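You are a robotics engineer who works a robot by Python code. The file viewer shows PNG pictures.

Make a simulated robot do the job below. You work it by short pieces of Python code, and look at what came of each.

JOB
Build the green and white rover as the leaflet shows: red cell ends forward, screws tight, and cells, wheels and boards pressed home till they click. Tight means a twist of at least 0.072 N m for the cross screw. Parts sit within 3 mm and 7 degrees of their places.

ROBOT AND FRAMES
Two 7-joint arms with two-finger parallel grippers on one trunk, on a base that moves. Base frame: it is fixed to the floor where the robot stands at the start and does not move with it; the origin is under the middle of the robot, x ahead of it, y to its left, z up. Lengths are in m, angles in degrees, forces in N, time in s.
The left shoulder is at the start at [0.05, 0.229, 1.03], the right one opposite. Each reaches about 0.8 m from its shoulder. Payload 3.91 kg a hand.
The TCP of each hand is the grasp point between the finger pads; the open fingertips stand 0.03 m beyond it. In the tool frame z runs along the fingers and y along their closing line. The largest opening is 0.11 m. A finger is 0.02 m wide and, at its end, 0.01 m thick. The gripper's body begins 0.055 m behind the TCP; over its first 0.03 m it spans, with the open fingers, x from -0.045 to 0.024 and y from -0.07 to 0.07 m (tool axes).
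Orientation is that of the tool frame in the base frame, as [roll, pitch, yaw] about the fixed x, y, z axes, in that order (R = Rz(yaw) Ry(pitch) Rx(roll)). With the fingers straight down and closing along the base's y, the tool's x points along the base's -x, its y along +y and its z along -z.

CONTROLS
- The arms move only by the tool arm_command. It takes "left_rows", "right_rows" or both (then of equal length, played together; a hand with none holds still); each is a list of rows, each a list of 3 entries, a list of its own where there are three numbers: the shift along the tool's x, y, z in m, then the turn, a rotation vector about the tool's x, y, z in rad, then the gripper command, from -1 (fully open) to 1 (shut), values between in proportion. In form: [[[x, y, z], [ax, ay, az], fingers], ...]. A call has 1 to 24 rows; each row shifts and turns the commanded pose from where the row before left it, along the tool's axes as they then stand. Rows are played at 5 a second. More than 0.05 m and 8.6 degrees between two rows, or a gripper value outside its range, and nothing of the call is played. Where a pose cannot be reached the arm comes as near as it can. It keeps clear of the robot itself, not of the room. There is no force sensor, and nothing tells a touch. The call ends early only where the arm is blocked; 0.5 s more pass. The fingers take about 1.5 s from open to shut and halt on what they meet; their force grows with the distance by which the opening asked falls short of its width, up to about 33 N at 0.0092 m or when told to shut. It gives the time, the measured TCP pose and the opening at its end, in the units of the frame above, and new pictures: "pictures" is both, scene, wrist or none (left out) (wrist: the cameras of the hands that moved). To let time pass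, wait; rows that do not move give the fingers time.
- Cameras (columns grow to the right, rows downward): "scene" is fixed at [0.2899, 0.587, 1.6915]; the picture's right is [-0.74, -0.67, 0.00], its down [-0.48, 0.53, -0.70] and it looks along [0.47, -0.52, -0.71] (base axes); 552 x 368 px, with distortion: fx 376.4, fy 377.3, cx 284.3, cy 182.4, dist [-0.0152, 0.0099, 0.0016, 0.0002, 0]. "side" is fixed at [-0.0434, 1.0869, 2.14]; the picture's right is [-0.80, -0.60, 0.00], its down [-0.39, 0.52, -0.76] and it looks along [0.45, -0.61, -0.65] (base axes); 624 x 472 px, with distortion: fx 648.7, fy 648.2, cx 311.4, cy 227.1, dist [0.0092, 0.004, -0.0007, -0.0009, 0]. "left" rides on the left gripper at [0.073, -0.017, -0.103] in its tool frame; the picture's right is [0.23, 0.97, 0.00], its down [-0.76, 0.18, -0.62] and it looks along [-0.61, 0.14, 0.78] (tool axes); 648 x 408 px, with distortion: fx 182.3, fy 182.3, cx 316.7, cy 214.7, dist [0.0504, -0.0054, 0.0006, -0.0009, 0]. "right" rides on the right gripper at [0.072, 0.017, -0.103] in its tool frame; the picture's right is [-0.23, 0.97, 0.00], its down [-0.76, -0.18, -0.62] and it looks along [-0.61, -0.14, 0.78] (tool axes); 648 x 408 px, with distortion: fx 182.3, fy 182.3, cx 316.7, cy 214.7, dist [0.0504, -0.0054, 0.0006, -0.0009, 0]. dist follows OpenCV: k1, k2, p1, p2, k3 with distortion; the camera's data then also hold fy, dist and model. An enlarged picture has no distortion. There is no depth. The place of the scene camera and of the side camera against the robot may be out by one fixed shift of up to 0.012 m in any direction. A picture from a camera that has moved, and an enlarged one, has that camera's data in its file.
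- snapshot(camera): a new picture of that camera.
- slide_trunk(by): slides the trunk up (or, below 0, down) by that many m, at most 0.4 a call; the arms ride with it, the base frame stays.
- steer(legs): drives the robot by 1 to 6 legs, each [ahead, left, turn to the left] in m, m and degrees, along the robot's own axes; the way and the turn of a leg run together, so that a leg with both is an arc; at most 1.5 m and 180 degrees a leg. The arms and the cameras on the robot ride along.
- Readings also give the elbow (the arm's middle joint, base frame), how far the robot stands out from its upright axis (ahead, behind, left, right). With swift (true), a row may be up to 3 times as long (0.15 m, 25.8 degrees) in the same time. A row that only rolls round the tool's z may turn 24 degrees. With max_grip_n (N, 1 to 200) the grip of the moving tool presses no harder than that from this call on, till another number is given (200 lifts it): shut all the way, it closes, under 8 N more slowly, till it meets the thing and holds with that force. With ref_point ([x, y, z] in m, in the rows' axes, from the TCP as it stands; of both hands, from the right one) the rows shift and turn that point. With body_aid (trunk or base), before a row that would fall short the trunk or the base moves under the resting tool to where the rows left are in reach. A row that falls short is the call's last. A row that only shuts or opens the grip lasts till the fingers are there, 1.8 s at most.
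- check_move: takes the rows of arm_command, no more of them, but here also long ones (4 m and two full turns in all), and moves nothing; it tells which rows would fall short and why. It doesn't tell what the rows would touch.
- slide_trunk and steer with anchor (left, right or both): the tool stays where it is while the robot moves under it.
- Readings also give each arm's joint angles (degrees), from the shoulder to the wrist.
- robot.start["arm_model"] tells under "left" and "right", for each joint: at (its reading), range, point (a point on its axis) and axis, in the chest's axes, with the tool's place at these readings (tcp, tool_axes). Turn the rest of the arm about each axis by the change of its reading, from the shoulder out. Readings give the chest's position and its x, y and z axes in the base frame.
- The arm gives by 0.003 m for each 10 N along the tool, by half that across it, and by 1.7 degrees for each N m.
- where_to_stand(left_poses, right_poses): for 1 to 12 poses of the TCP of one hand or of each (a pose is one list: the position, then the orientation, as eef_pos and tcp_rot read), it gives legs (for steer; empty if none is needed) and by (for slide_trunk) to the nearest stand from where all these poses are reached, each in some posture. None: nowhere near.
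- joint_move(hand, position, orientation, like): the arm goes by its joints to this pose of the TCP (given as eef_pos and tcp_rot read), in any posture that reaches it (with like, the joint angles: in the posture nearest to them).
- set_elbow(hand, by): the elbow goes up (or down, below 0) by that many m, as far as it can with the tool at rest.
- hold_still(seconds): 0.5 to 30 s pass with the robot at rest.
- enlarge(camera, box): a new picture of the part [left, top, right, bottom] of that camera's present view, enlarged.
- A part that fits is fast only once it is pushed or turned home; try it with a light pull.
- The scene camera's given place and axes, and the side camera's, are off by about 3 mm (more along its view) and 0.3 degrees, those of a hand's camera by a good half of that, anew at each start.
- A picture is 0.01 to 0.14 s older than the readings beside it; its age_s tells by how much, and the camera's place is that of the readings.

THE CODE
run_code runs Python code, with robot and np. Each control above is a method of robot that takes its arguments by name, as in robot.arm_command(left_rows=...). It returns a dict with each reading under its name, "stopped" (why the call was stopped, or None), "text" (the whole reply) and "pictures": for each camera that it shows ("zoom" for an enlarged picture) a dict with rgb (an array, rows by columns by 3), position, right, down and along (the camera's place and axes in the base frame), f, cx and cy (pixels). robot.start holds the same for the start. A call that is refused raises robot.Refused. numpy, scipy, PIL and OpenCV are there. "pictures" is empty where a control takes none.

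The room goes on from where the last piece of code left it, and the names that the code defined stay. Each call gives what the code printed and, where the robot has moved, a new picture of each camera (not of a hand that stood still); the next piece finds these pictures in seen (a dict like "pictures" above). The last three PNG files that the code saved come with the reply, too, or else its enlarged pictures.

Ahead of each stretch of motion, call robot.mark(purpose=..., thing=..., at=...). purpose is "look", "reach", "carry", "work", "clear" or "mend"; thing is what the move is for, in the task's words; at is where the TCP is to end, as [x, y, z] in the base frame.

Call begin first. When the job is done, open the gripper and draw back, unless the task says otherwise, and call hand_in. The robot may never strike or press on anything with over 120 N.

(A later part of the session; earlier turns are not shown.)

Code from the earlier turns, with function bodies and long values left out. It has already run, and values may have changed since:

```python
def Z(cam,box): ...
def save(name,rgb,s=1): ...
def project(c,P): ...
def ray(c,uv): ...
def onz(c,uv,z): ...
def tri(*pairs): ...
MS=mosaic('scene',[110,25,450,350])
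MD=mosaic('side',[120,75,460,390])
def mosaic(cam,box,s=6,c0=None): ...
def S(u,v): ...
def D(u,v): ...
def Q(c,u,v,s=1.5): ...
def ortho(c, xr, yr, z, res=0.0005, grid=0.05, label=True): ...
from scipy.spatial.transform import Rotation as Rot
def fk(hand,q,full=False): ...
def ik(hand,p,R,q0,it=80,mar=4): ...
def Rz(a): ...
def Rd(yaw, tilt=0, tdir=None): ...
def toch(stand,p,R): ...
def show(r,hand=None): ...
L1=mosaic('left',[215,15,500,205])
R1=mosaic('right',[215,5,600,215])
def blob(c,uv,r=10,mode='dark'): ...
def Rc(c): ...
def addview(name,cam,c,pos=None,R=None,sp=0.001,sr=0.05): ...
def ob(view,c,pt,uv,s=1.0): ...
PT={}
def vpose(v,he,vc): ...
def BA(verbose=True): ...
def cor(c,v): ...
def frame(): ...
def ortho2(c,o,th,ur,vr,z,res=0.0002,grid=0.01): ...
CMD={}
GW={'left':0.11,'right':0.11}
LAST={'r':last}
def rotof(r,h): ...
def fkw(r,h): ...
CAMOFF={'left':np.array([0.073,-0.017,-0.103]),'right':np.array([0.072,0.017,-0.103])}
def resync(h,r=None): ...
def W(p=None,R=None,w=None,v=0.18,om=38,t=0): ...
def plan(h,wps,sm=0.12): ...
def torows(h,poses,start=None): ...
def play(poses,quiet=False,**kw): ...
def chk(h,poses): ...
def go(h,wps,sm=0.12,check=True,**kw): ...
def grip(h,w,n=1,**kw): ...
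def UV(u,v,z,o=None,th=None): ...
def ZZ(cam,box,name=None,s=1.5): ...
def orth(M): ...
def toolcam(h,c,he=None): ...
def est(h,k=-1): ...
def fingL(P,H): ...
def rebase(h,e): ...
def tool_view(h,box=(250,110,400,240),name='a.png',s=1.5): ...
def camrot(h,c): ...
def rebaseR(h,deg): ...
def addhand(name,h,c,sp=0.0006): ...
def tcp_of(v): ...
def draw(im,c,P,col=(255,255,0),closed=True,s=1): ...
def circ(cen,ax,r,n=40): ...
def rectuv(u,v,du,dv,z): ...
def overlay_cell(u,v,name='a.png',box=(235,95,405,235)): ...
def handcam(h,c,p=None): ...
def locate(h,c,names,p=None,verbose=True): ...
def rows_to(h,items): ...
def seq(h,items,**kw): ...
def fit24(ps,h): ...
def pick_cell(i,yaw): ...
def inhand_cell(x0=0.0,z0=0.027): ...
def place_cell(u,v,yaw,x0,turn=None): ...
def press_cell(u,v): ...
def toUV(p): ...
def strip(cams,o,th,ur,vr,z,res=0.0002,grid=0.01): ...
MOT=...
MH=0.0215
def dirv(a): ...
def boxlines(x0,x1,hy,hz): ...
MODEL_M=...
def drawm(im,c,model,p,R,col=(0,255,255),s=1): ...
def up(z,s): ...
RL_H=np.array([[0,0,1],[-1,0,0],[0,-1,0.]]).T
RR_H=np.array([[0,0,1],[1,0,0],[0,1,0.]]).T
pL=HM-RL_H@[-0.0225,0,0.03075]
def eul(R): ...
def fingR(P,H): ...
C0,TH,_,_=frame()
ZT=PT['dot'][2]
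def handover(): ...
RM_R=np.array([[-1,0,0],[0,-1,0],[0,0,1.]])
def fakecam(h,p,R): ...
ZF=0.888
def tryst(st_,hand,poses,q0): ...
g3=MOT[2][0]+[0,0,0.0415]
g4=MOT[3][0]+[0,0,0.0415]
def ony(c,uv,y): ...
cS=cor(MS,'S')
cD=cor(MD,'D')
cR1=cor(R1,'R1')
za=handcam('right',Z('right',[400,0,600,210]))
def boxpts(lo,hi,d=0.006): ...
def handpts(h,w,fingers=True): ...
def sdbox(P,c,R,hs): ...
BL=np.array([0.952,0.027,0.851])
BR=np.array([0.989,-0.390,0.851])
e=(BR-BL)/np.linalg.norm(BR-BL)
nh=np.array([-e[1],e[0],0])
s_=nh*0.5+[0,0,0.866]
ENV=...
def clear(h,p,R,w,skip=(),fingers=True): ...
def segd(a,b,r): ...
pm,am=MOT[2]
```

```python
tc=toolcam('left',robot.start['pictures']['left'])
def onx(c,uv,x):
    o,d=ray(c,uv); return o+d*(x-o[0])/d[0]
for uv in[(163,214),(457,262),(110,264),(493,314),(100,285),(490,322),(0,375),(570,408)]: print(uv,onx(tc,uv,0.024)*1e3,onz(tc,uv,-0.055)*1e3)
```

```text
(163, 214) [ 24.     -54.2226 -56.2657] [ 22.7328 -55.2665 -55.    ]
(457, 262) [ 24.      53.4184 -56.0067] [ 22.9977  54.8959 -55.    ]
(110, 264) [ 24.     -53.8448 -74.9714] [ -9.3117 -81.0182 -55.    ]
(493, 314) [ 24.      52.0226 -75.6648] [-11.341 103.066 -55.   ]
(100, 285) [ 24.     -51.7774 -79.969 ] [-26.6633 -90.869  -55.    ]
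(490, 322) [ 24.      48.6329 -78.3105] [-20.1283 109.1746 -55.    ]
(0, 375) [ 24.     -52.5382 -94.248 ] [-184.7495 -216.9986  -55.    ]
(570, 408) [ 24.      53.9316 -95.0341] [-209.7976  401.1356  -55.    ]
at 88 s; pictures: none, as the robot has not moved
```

```python
def handpts(h,w,fingers=True):
    hw=max(0.056,w/2+0.016)
    P=[boxpts([-0.045,-hw,-0.085],[0.024,hw,-0.055]),boxpts([-0.047,-0.057,-0.135],[0.028,0.057,-0.085],0.01),boxpts([-0.048,-0.048,-0.24],[0.048,0.048,-0.135],0.015)]
    c=CAMOFF[h]+[0.008,0,-0.01];P.append(boxpts(c-0.024,c+0.024,0.008))
    if fingers:
        for s in(1,-1):
            P.append(boxpts([-0.01,w/2,0.012],[0.01,w/2+0.01,0.03],0.004)*[1,s,1]);P.append(boxpts([-0.012,w/2,-0.055],[0.012,w/2+0.02,0.012])*[1,s,1])
    return np.concatenate(P)
for t in(15,20,25):
    R=Rd(30,t);tip=pm-0.01*dirv(am)+[0,0,0.0095+0.01*np.sin(np.radians(t))];print(t,clear('left',tip-R[:,2]*0.03,R,0.032)['leaflet'])
robot.mark(purpose="carry",thing="motor",at=UV(-0.053,0.0535,0.9295).tolist())
psL=rows_to('left',[0.034]);GW['left']=0.034
psL+=plan('left',[W(pL+[0,0.04,0],v=0.14),W(pL+[0.01,0.12,-0.01],Rot.from_matrix(RL_H).as_matrix(),v=0.18),W([0.79,0.02,1.0],Rd(35,25),om=38)],sm=0.14);GW['left']=0.0
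tg=UV(-0.053,0.0535,0.96)-Rd(TH-180)@[0.0008,0,0]
psR=[(CMD['right'][0],RR_H,0.0)]*5+plan('right',[W(tg+[0,0,0.025],Rd(TH-180),om=41),W(tg,v=0.08)],sm=0.1)
print(len(psL),len(psR),chk('left',psL),chk('right',psR))
from scipy.spatial import cKDTree
def mutual(psL,psR):
    n=max(len(psL),len(psR));d=[]
    for i in range(n):
        a=psL[min(i,len(psL)-1)];b=psR[min(i,len(psR)-1)]
        d.append(round(cKDTree(a[0]+handpts('left',max(a[2],0.018))@a[1].T).query(b[0]+handpts('right',max(b[2],0.018))@b[1].T)[0].min()*1e3))
    return d
def pathclear(h,ps,skip=()):
    cs_=[clear(h,p,R,max(w,0.018),skip) for p,R,w in ps];return {k:min(c[k] for c in cs_) for k in cs_[0]}
print(mutual(psL,psR),pathclear('left',psL),pathclear('right',psR))
```

```text
15 1
20 2
25 5
24 23 every row is in reach every row is in reach
[2, 7, 26, 56, 89, 113, 118, 115, 114, 114, 114, 116, 119, 122, 125, 110, 92, 65, 40, 16, 2, 3, 1, 2] {'leaflet': 172, 'red': 85, 'yellow': 16, 'block': 101, 'table': 120, 'rover': 114} {'leaflet': 242, 'red': 396, 'yellow': 321, 'block': 298, 'table': 81, 'rover': 14}
at 88 s; pictures: scene, side
```

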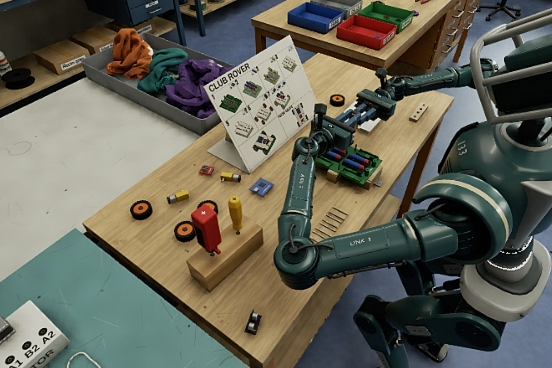

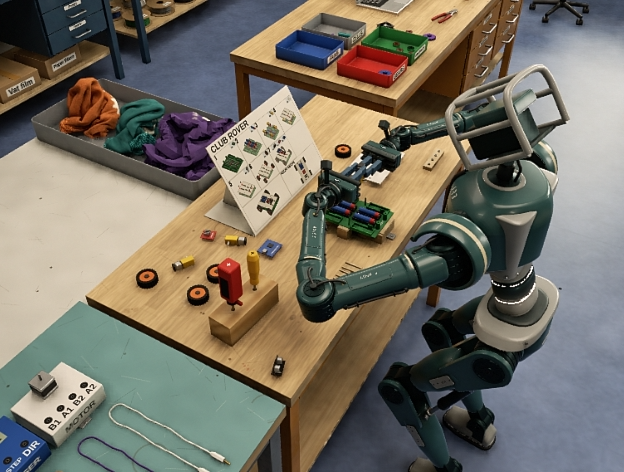

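```python
def RollX(a): return Rot.from_euler('x',a,degrees=True).as_matrix()
for t in(25,30,35):
  for ro in(0,5,-5):
    R=Rd(30,t)@RollX(ro);tip=pm-0.01*dirv(am)+[0,0,0.0095+0.01*np.sin(np.radians(t))];print(t,ro,clear('left',tip-R[:,2]*0.03,R,0.032)['leaflet'])
psL=rows_to('left',[0.034]);GW['left']=0.034
psL+=plan('left',[W(pL+[0,0.045,0],v=0.14),W([0.80,0.08,1.04],Rd(40,15),om=38)],sm=0.14);GW['left']=0.0
psR=[(CMD['right'][0],RR_H,0.0)]*6+plan('right',[W(tg+[0,0,0.025],Rd(TH-180),om=41),W(tg,v=0.08)],sm=0.1)
print(len(psL),len(psR),chk('left',psL),chk('right',psR))
print(mutual(psL,psR),pathclear('left',psL),pathclear('right',psR))
```

```text
25 0 5
25 5 7
25 -5 2
30 0 4
30 5 7
30 -5 2
35 0 4
35 5 6
35 -5 2
20 24 every row is in reach every row is in reach
[2, 7, 26, 49, 63, 73, 84, 93, 104, 115, 126, 136, 147, 155, 141, 131, 125, 112, 99, 83, 67, 61, 61, 61] {'leaflet': 187, 'red': 129, 'yellow': 73, 'block': 121, 'table': 159, 'rover': 114} {'leaflet': 242, 'red': 396, 'yellow': 321, 'block': 298, 'table': 81, 'rover': 14}
at 88 s; pictures: scene, side
```

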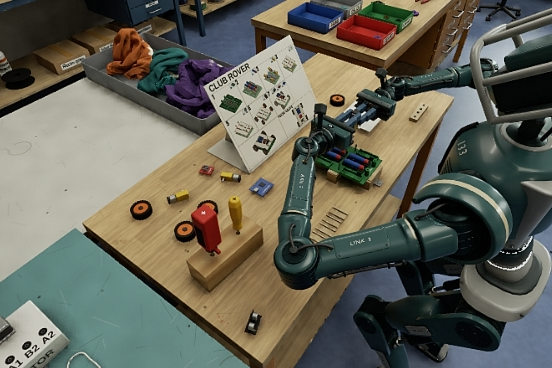

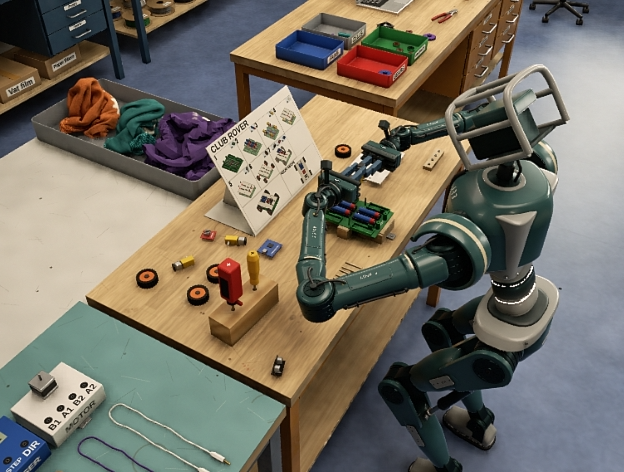

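```python
r=play({'left':psL,'right':psR})
zr=Z('right',[235,105,435,245]);pr=locate('right',zr,['postFM','postFP'])
im=up(zr,1.6);drawm(im,toolcam('right',zr),MODEL_M,[0.0008,0,0.03075],RM_R,s=1.6);c=handcam('right',zr)
for u in(-0.053,0.053): draw(im,c,rectuv(u,0.0535,0.034,0.0128,C0[2]-0.014),(255,255,0),s=1.6)
save('b.png',im)
```

```text
l n=24 t=95 cmd [0.8  0.08 1.04] err [-1.3  0.2  0.3] [-1.1 -0.   1.9] [-0.3  0.7  1.8] rot [ 0.08  0.2  -0.05] w=34.0 [109, 50, -93, 99, -92, 99, -93]
r n=24 t=95 cmd [ 0.6881 -0.1524  0.96  ] err [ 1.   0.3 -0.2] [ 0.3 -0.7  0.3] [-0.7 -0.8 -0.2] rot [ 0.11 -0.09  0.18] w=18.0 [103, 9, -96, 98, -78, 84, 81]
locate n=2 tcp [ 0.6847 -0.1554  0.954 ] -cmd [-3.4 -3.1 -6. ] res 0.5
at 95 s; pictures: scene, right, left, side, b.png
```

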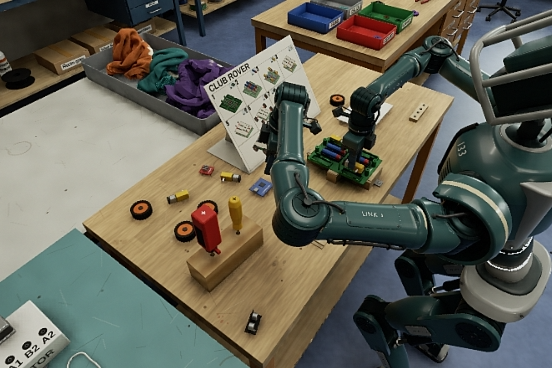

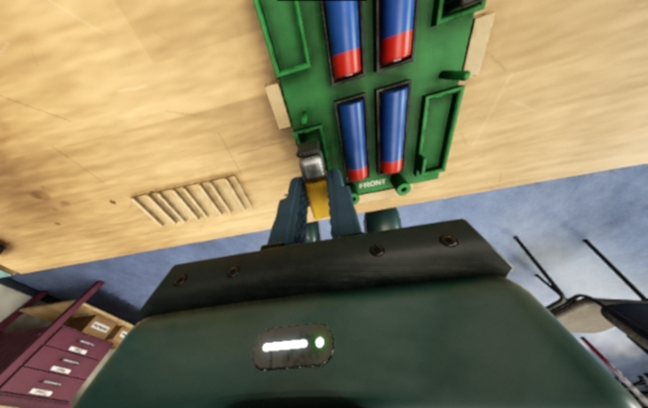

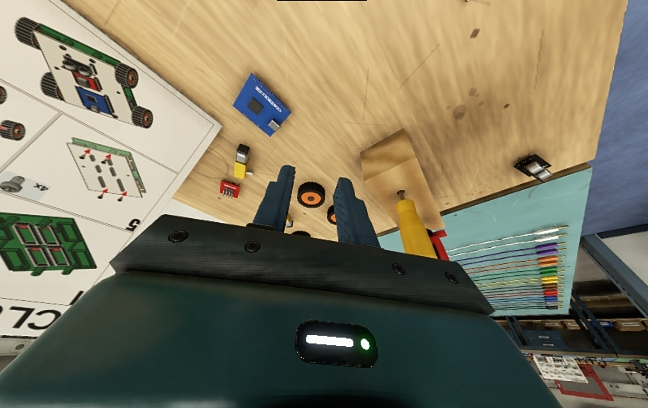

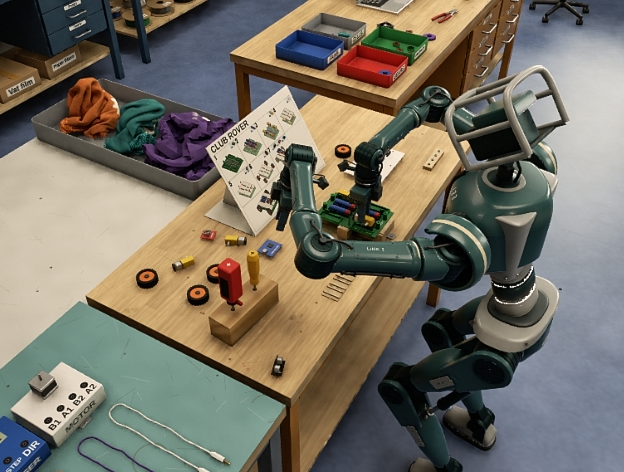

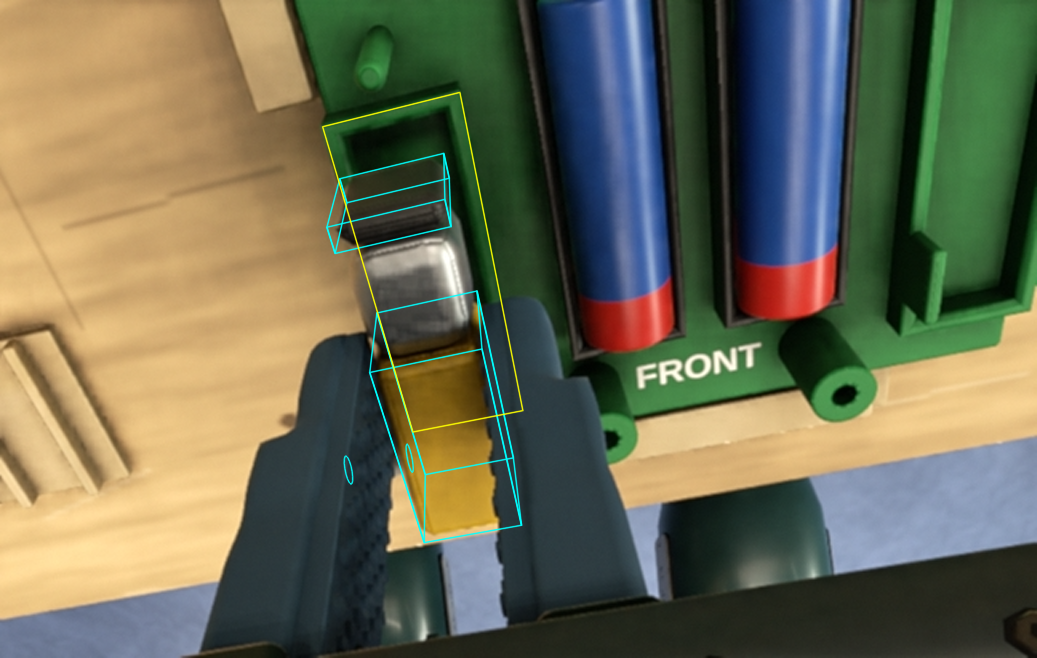

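```python
LF=handcam('left',mosaic('left',[200,55,350,240]));LSo=handcam('left',Z('left',[480,135,588,203]));LSc=handcam('left',mosaic('left',[350,115,470,290]))
pr=locate('right',zr,['postFM'],p=CMD['right'][0]+[0.0003,0,0])
rebase('right',(pr-CMD['right'][0])*0.7)
tg=UV(-0.053,0.0535,ZF+0.0415)-Rd(TH-180)@[0.001,0,0]
r=go('right',[W(tg+[0,0,0.015],v=0.04),W(tg+[0,0,-0.0015],v=0.02)],sm=0.08,check=False)
zr=Z('right',[235,105,435,245]);pr=locate('right',zr,['postFM'])
im=up(zr,1.6);c=handcam('right',zr,pr);drawm(im,c,MODEL_M,UV(-0.053,0.0535,ZF+MH/2),Rz(TH)@np.diag([-1,1,-1]),s=1.6)
save('b.png',im[:600,200:950])
```

```text
locate n=1 tcp [ 0.6886 -0.1526  0.96  ] -cmd [ 0.5 -0.2 -0. ] res 0.0
r n=8 t=96 cmd [ 0.6879 -0.1524  0.928 ] err [1.2 0.4 2. ] [-0.4  0.3  2.7] [-0.5 -0.4  2.6] rot [ 0.12 -0.19  0.18] w=18.0 [101, 8, -99, 98, -81, 81, 82]
locate n=1 tcp [ 0.6885 -0.1522  0.9299] -cmd [0.7 0.2 1.9] res 0.0
at 97 s; pictures: scene, right, side, b.png
```

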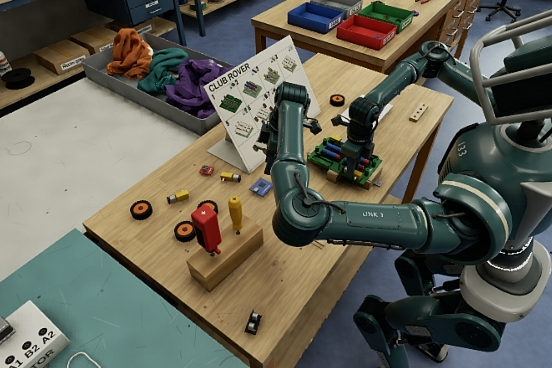

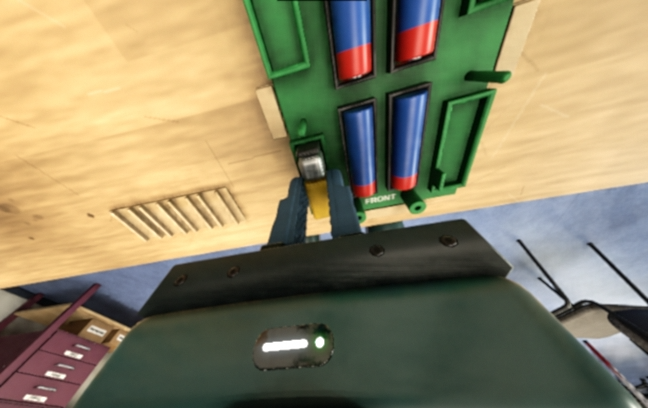

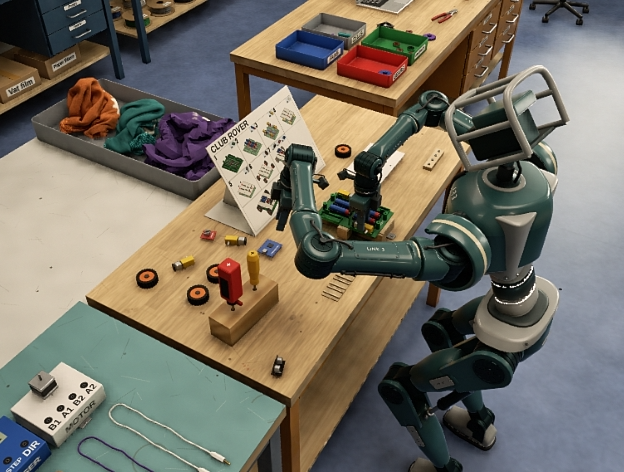

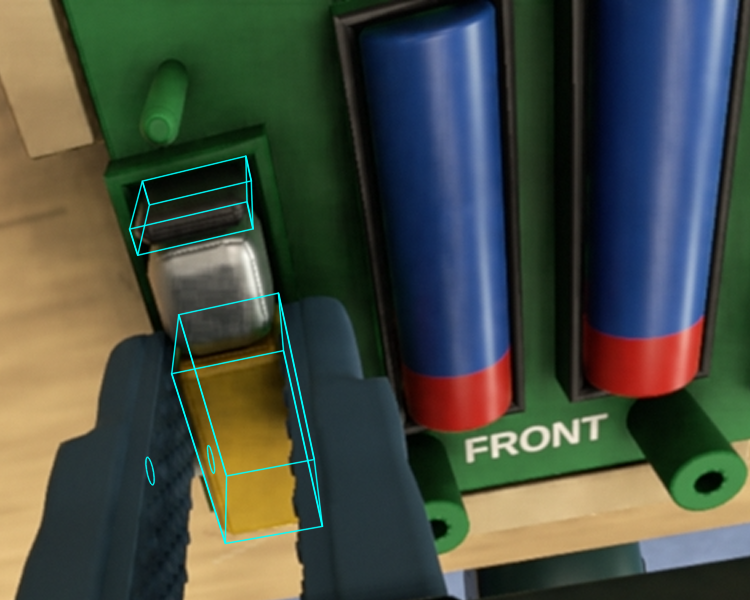

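```python
robot.mark(purpose="clear",thing="motor",at=[0.743,-0.528,0.99])
t0=CMD['right'][0]
psR=rows_to('right',[0.026]);GW['right']=0.026
psR+=plan('right',[W(t0+[0,0,0.05],v=0.12),W([0.743,-0.528,0.99],Rd(-79),0.06,om=40)],sm=0.12)
print(len(psR),chk('right',psR))
r=play({'right':psR})
RS=handcam('right',mosaic('right',[0,0,648,240],s=4));save('a.png',RS['rgb'],0.6)
```

```text
17 every row is in reach
r n=17 t=101 cmd [ 0.743 -0.528  0.99 ] err [ 1.  -0.7 -0.3] [0.4 0.9 0.6] [-0.4  0.3  0.2] rot [0.18 0.14 0.  ] w=60.2 [102, 65, -91, 103, -83, 98, -62]
at 101 s; pictures: scene, right, side, a.png
```

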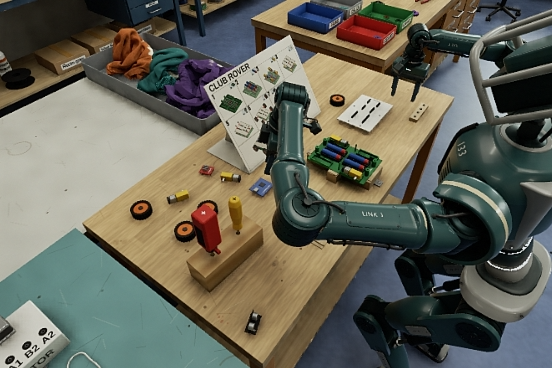

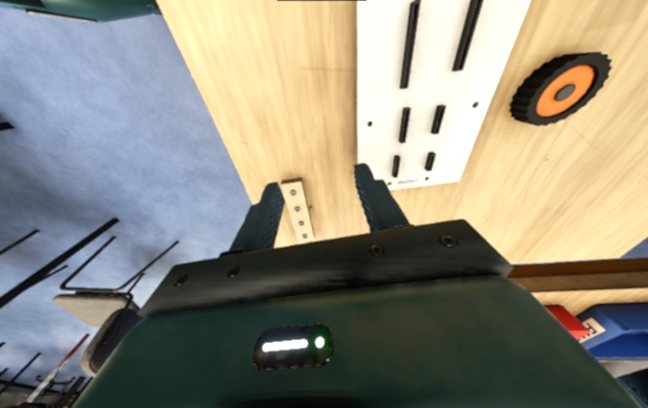

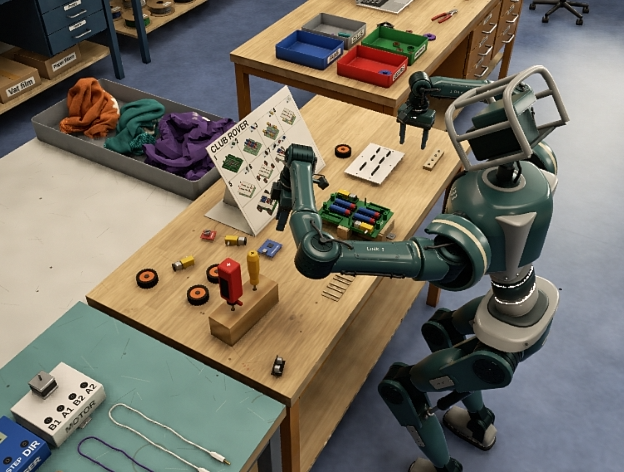

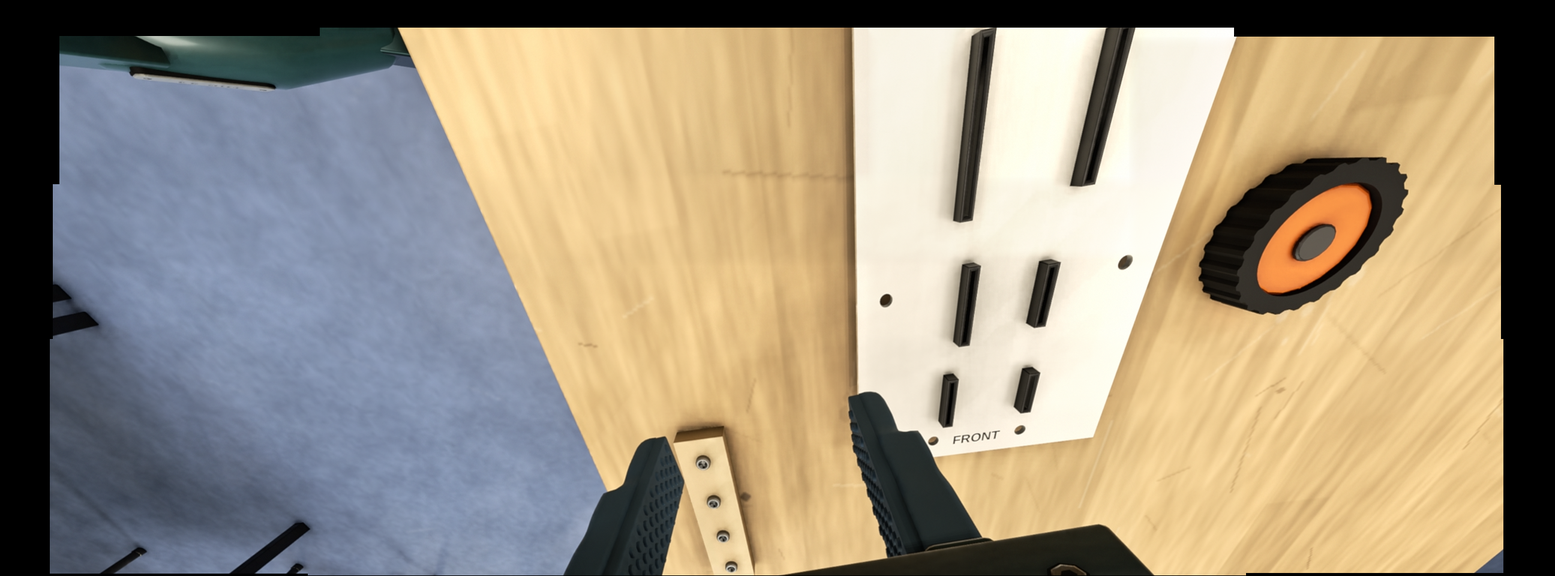

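```python
R2=Z('right',[345,90,507,192]);R2s=Z('right',[265,170,373,238]);addhand('R2','right',R2);c=handcam('right',R2)
def autoob(view,c0,c,names,rad=0.0042,mode='dark',s=0.7):
    for n in names:
        P=PT[n];uv=project(c,P)[0];rr=int(round(np.abs(project(c,circ(P,[0,0,1],rad))-uv).max()))+2
        if rr<uv[0]<c['rgb'].shape[1]-rr and rr<uv[1]<c['rgb'].shape[0]-rr:
            b=blob(c,uv,rr,mode);ob(view,c0,n,b,s);print(n,np.round(np.array(b)-uv,1),rr)
autoob('R2',R2,c,['dh2','dh3','dh4','dh5'])
R2s=handcam('right',R2s)
robot.mark(purpose="reach",thing="motor",at=(MOT[2][0]+[0,0,0.04]).tolist())
r=robot.slide_trunk(by=0.10); print(r['stopped'],r['left_elbow'])
r=robot.steer(legs=[[0.133,0.101,-5]]); show(r); LAST['r']=r
```

```text
dh2 [-0.3  5.8] 15
dh3 [3.2 3.2] 15
dh4 [2.5 4.4] 19
dh5 [2.5 3.3] 20
None [0.5551, 0.2625, 1.2705]
{'t': 105.7, 'stopped': "stopped in leg 1: the robot was blocked (the scanner: something stands in the base's way); the commanded pose is now the measured one", 'left_eef_pos': [0.8388, 0.0937, 1.1413], 'left_tcp_rot': [179.8, 14.9, -141.4], 'left_width': 0.034, 'left_joint angles': [108.7, 50.3, -93.7, 99.3, -91.5, 98.4, -92.8], 'left_elbow': [0.5973, 0.2774, 1.274], 'right_eef_pos': [0.77, -0.5119, 1.0903], 'right_tcp_rot': [-179.9, -0.2, 99.7], 'right_width': 0.0602, 'right_joint angles': [103.1, 65.3, -93.3, 103.3, -82.5, 97.1, -62.5], 'right_elbow': [0.5214, -0.6764, 1.2377], 'trunk travel left (down, up)': [-0.428, 0.075], 'robot x, y, heading': [0.3355, -0.1735, -1.1], 'stands out': [0.539, 0.295, 0.519, 0.565], 'chest position': [0.3371, -0.1693, 1.2082], 'stopped in leg 1': "the robot was blocked (the scanner: something stands in the base's way); the commanded pose is now the measured one"}
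at 106 s; pictures: scene, right, left, side, 304_zoom.png, 305_zoom.png
```

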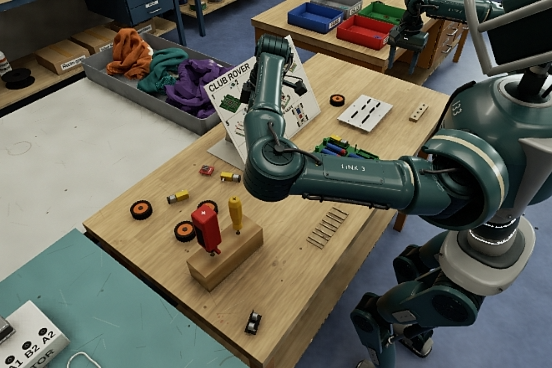

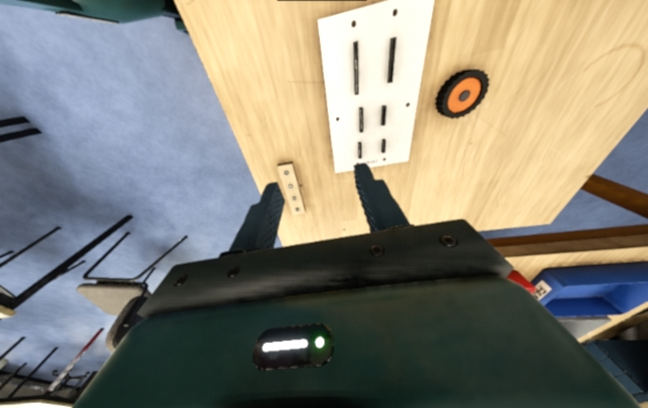

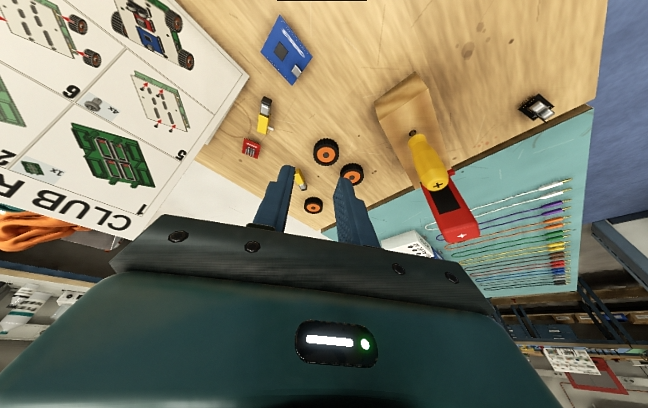

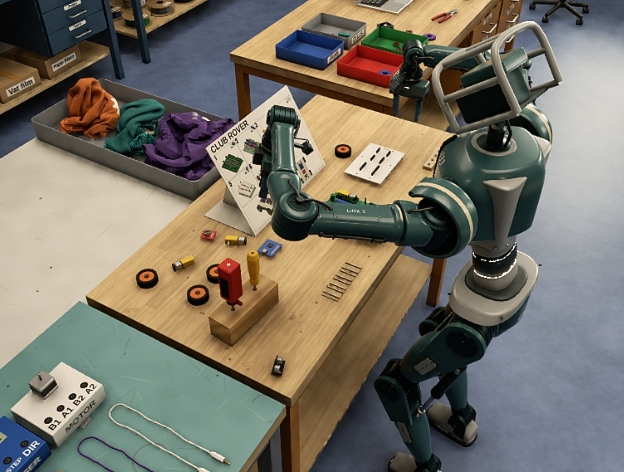

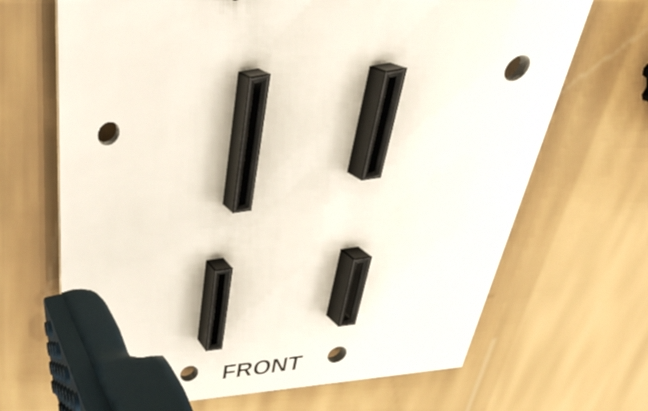

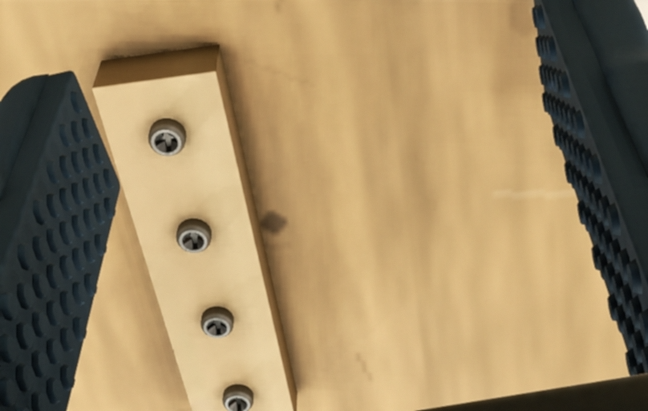

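```python
for h in('left','right'): resync(h)
def PO(p,R): return list(map(float,p))+eul(R)
R3=Rd(30,20);g3=MOT[2][0]-0.004*dirv(30)+[0,0,0.013]-R3[:,2]*0.03
def wts(**kw):
    t=robot.where_to_stand(**kw);x,y,hd=LAST['r']['robot x, y, heading'];legs=t.get('legs')
    if legs is None: return t['text']
    for a,l,tn in legs:
        d=Rz(hd+tn/2)@[a,l,0];x+=d[0];y+=d[1];hd+=tn
    return legs,t.get('by'),np.round([x,y,hd],3)
pkR=PO(UV(0.053,0.0535,0.93),Rd(TH,20));pkF=PO(UV(-0.053,-0.0535,0.93),Rd(TH))
print(wts(left_poses=[PO(g3,R3),pkR]))
print(wts(left_poses=[PO(g4,Rd(68))]))
print(wts(left_poses=[PO(g3,R3),pkR,PO(g4,Rd(68)),pkF]))
print(wts(left_poses=[PO([1.066,0.34,0.89],Rd(30))]))
print(wts(left_poses=[PO([1.10,0.1,0.89],Rd(30))]))
print(wts(left_poses=[PO([1.14,0.1,0.89],Rd(30))]))
print(wts(left_poses=[PO([1.17,-0.2,0.89],Rd(30))]))
print(wts(left_poses=[PO([0.95,-0.2,0.89],Rd(0))],right_poses=[PO([0.95,-0.4,0.89],Rd(0))]))
```

```text
([], -0.1, array([ 0.336, -0.174, -1.1  ]))
([[-0.075, 0.3, 0.0], [0.0, 0.0, -60.0]], -0.1, array([  0.266,   0.128, -61.1  ]))
([[-0.075, 0.225, 0.0], [0.0, 0.0, -60.0]], -0.1, array([  0.265,   0.053, -61.1  ]))
legs: None
by: None
legs: None
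by: None
legs: None
by: None
legs: None
by: None
legs: None
by: None
at 106 s; pictures: scene, side
```

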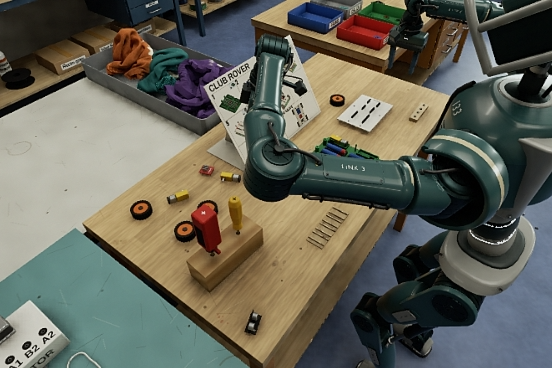

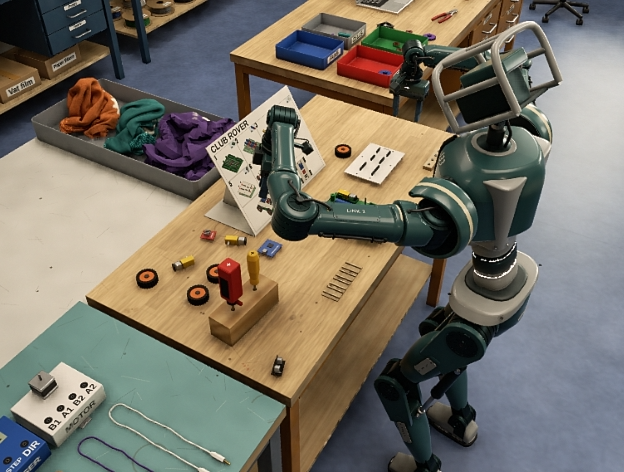

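```python
S2=(0.295,-0.02,-45,1.208)
for o in tryst(S2,'left',[(g3,R3),(UV(0.053,0.0535,0.93),Rd(TH,20)),(g4,Rd(68)),(UV(-0.053,-0.0535,0.93),Rd(TH)),([1.06,0.11,0.89],Rd(30))],LAST['r']['left_joint angles']): print('  ',o)
def leg_to(x,y,hd):
    x0,y0,h0=LAST['r']['robot x, y, heading'];dh=hd-h0;k=np.sinc(np.radians(dh)/2/np.pi)
    d=Rz(-(h0+dh/2))@[x-x0,y-y0,0]/k;return [float(d[0]),float(d[1]),float(dh)]
def drive(x,y,hd,**kw):
    r=robot.steer(legs=[leg_to(x,y,hd)],**kw);LAST['r']=r
    print(r['stopped'],r['robot x, y, heading'],r['chest position'],r['left_eef_pos'],r['right_eef_pos'],r['left_elbow'])
    for h in('left','right'): 
        p,R=fkw(r,h);CMD[h]=((p+np.array(r[h+'_eef_pos']))/2,orth(R+rotof(r,h)))
    return r
r=drive(*S2[:3])
```

```text
([68, 80, -90, 94, -117, 70, -82], np.float64(0.0), np.float64(0.0), [0.75, 0.27, 1.18])
   ([82, 54, -100, 115, -120, 86, -63], np.float64(0.0), np.float64(0.0), [0.8, 0.14, 1.18])
   ([62, 81, -84, 49, -78, 70, -101], np.float64(0.0), np.float64(0.0), [0.75, 0.28, 1.18])
   ([82, 33, -96, 98, -98, 81, -62], np.float64(0.0), np.float64(0.0), [0.79, 0.02, 1.17])
   ([70, 65, -85, 43, -86, 75, -128], np.float64(0.0), np.float64(0.0), [0.78, 0.2, 1.16])
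None [0.2962, -0.013, -45.3] [0.2983, -0.0159, 1.2083] [0.8429, -0.1747, 1.1413] [0.3702, -0.5628, 1.0909] [0.7998, 0.1266, 1.2746]
at 108 s; pictures: scene, right, left, side
```

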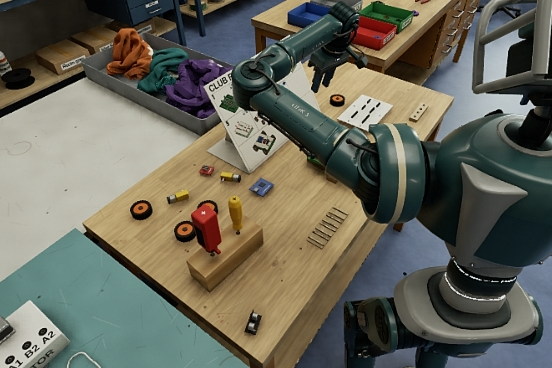

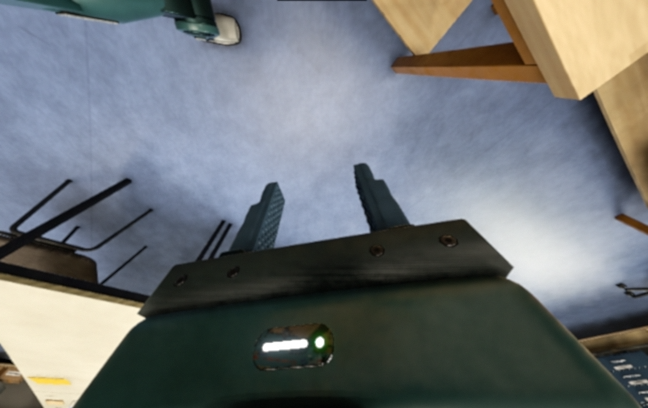

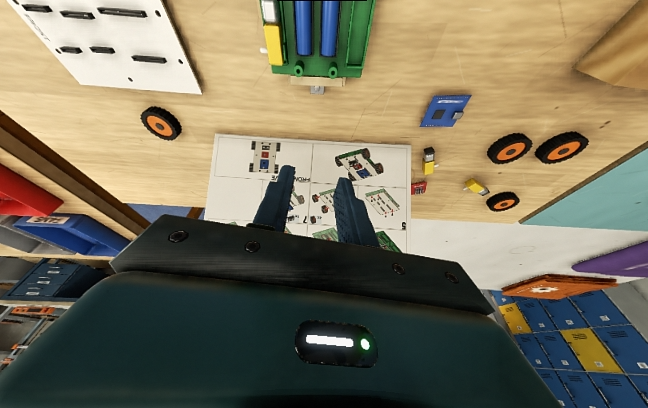

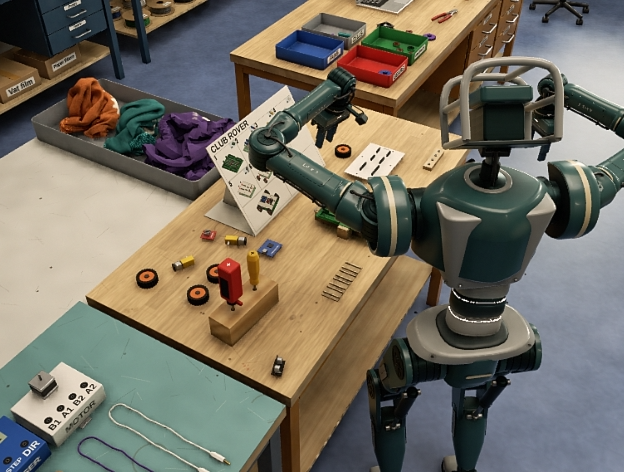

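```python
LG=handcam('left',Z('left',[405,135,513,203]),CMD['left'][0])
save('b.png',np.concatenate([strip([LF,LG],MOT[2][0],30,(-0.045,0.045),(-0.03,0.03),ZT+0.021),strip([LF,LG],MOT[3][0],248.4,(-0.045,0.045),(-0.03,0.03),ZT+0.021)],1))
pm,am=MOT[2];R3=Rd(30,20)@RollX(3);MX3=-0.005
tip=pm+MX3*dirv(am)+[0,0,0.013];g3=tip-R3[:,2]*0.03
print(clear('left',g3,R3,0.028))
pre3=g3-R3[:,2]*0.035
ps=plan('left',[W(pre3+[-0.03,-0.01,0.07],R3,0.028),W(pre3,v=0.12)],sm=0.15)
print(len(ps),pathclear('left',ps),chk('left',ps))
r=play({'left':ps});print(r['left_elbow'])
zl=Z('left',[235,100,405,235]);im=up(zl,1.5);drawm(im,handcam('left',zl),MODEL_M,pm+[0,0,MH/2],Rz(am),s=1.5);save('a.png',im)
```

```text
{'leaflet': 7, 'red': 219, 'yellow': 158, 'block': 126, 'table': 9, 'rover': 109}
14 {'leaflet': 16, 'red': 214, 'yellow': 154, 'block': 129, 'table': 41, 'rover': 115} every row is in reach
l n=14 t=111 cmd [0.9521 0.071  0.9231] err [ 0.6 -0.2 -1.7] [-0.  -0.5 -1.9] [ 1.2 -0.9 -1.5] rot [0.08 0.05 0.03] w=27.9 [86, 85, -106, 102, -116, 71, -79]
[0.7502, 0.2946, 1.2012]
at 111 s; pictures: scene, left, side, b.png, a.png
```

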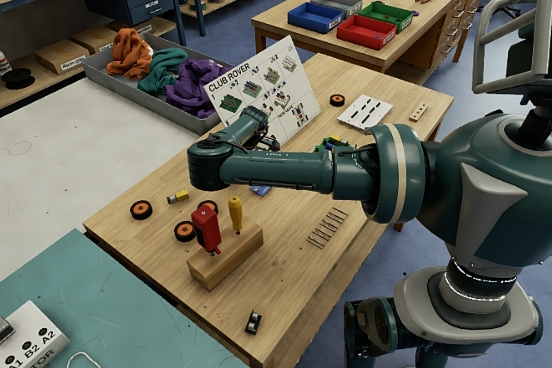

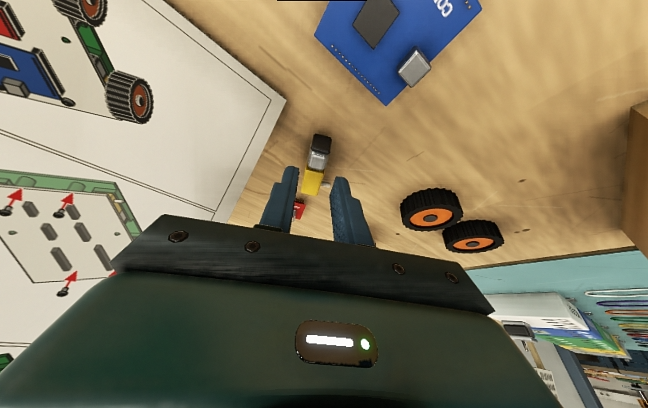

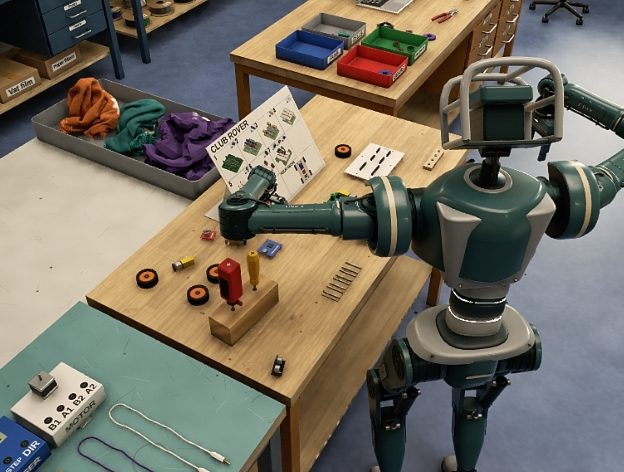

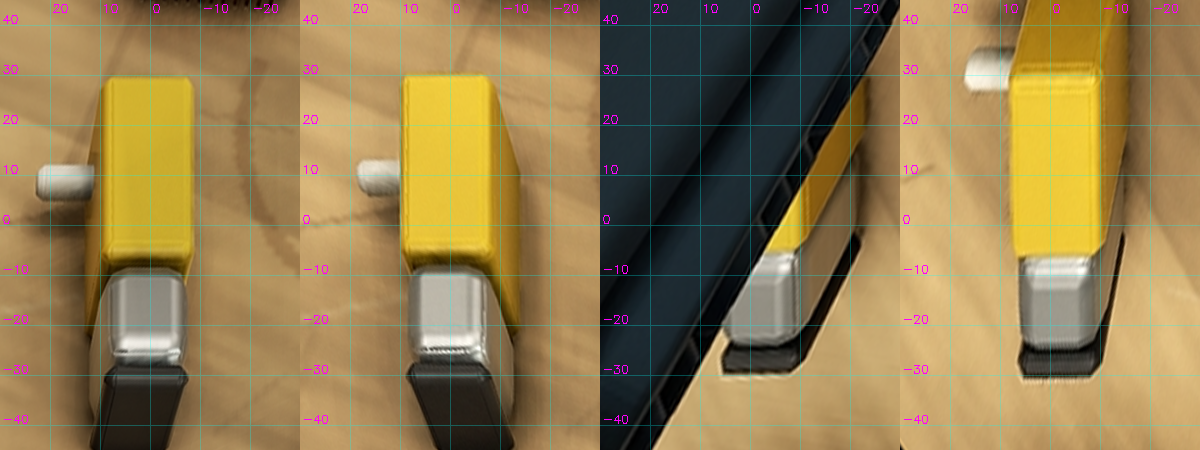

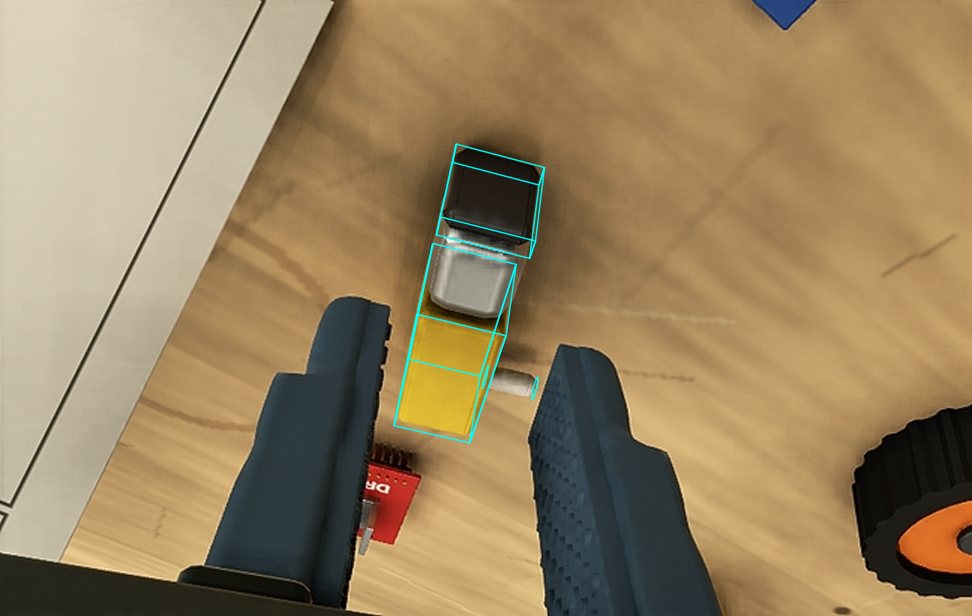

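```python
def rb(h,k=1.0):
    p,_=est(h);rebase(h,(p-CMD[h][0])*k)
rb('left')
r=seq('left',[[W(g3+0.002*dirv(30),v=0.05)],0.0])
Pm=R3.T@(pm+[0,0,MH/2]-est('left')[0]);Pm[1]=0;Rm=Rd(30,20).T@Rz(30);print(Pm)
zl=Z('left',[255,120,385,235]);im=up(zl,1.5);drawm(im,toolcam('left',zl),MODEL_M,Pm,Rm,s=1.5);save('a.png',im)
```

```text
l n=6 t=113 cmd [0.9651 0.0764 0.8903] err [-0.5  0.1  1.4] [-0.7 -0.6  1.6] [ 1.1 -1.   1.8] rot [0.08 0.05 0.03] w=18.4 [82, 82, -107, 97, -117, 65, -80]
[-0.0018  0.      0.0347]
at 113 s; pictures: scene, left, side, a.png
```

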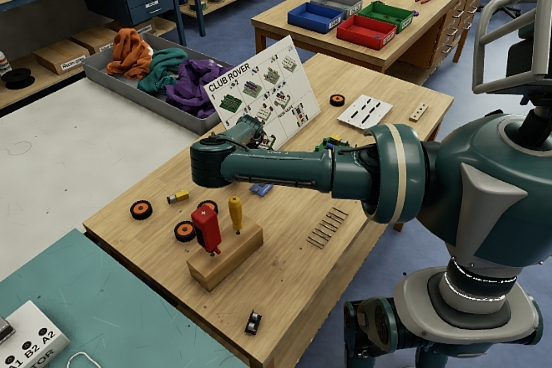

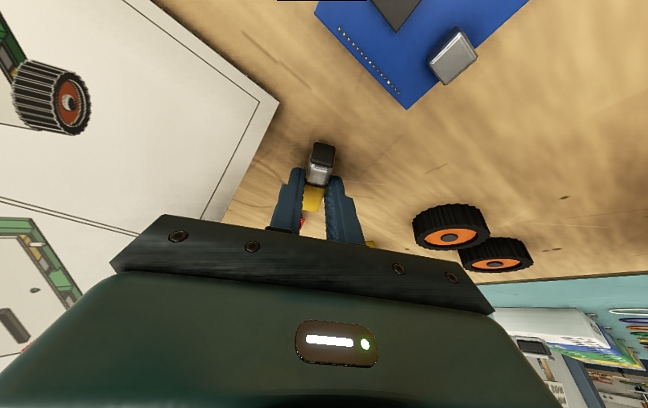

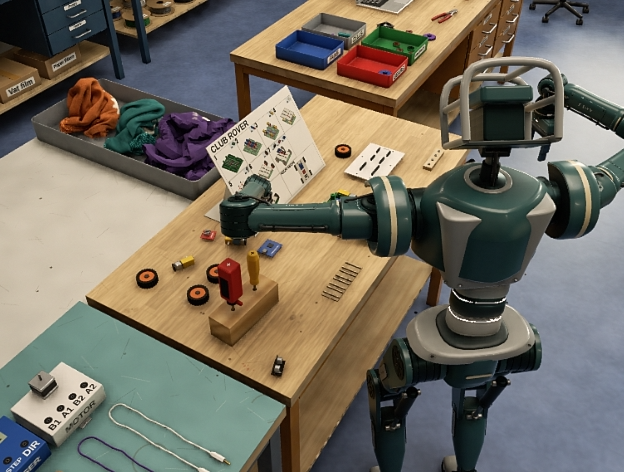

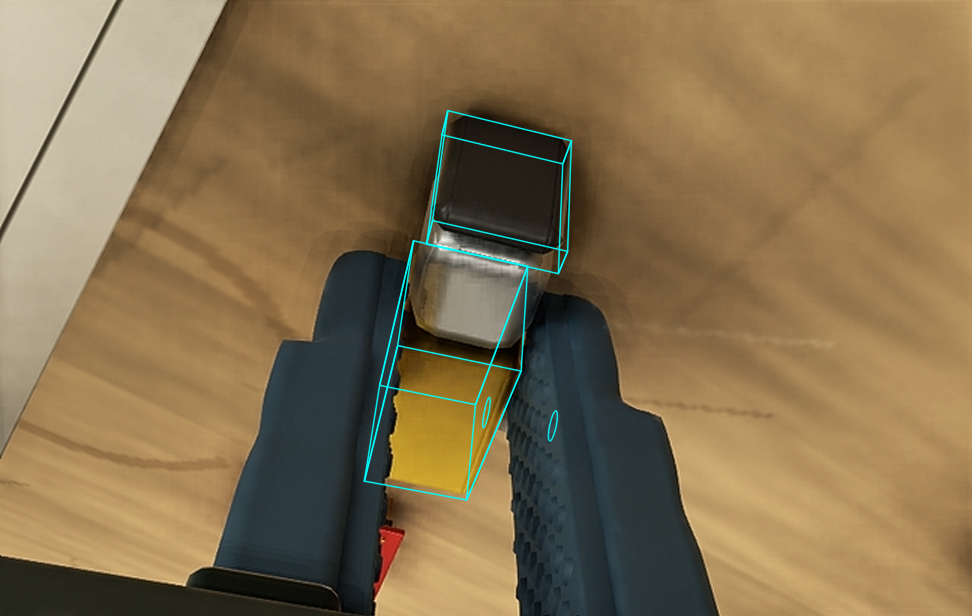

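```python
Rp=Rd(TH,20);seat=UV(0.053,0.0535,ZF+MH/2)-Rp@Pm
robot.mark(purpose="carry",thing="motor",at=seat.tolist())
p0=CMD['left'][0]
ps=plan('left',[W(p0+[-0.012,0,0.035],v=0.1),W(p0+[-0.07,-0.03,0.085]),W(seat+[0,0.01,0.055],Rp),W(seat+[0,0,0.028],v=0.08)],sm=0.12)
print(len(ps),pathclear('left',ps),chk('left',ps))
r=play({'left':ps})
zl=Z('left',[225,100,425,235]);pl=locate('left',zl,['postBM'])
im=up(zl,1.6);drawm(im,toolcam('left',zl),MODEL_M,Pm,Rm,s=1.6);c=handcam('left',zl)
draw(im,c,rectuv(0.053,0.0535,0.034,0.0128,C0[2]-0.014),(255,255,0),s=1.6);save('a.png',im)
```

```text
14 {'leaflet': 9, 'red': 212, 'yellow': 151, 'block': 126, 'table': 13, 'rover': 11} every row is in reach
l n=14 t=116 cmd [ 0.7808 -0.1423  0.9588] err [0.  0.3 1.5] [0.7 1.1 1.1] [ 1.4 -0.9  2. ] rot [-0.19 -0.02 -0.09] w=18.0 [91, 53, -105, 118, -114, 87, -59]
locate n=1 tcp [ 0.7821 -0.1417  0.961 ] -cmd [1.4 0.5 2.2] res 0.0
at 116 s; pictures: scene, left, side, a.png
```

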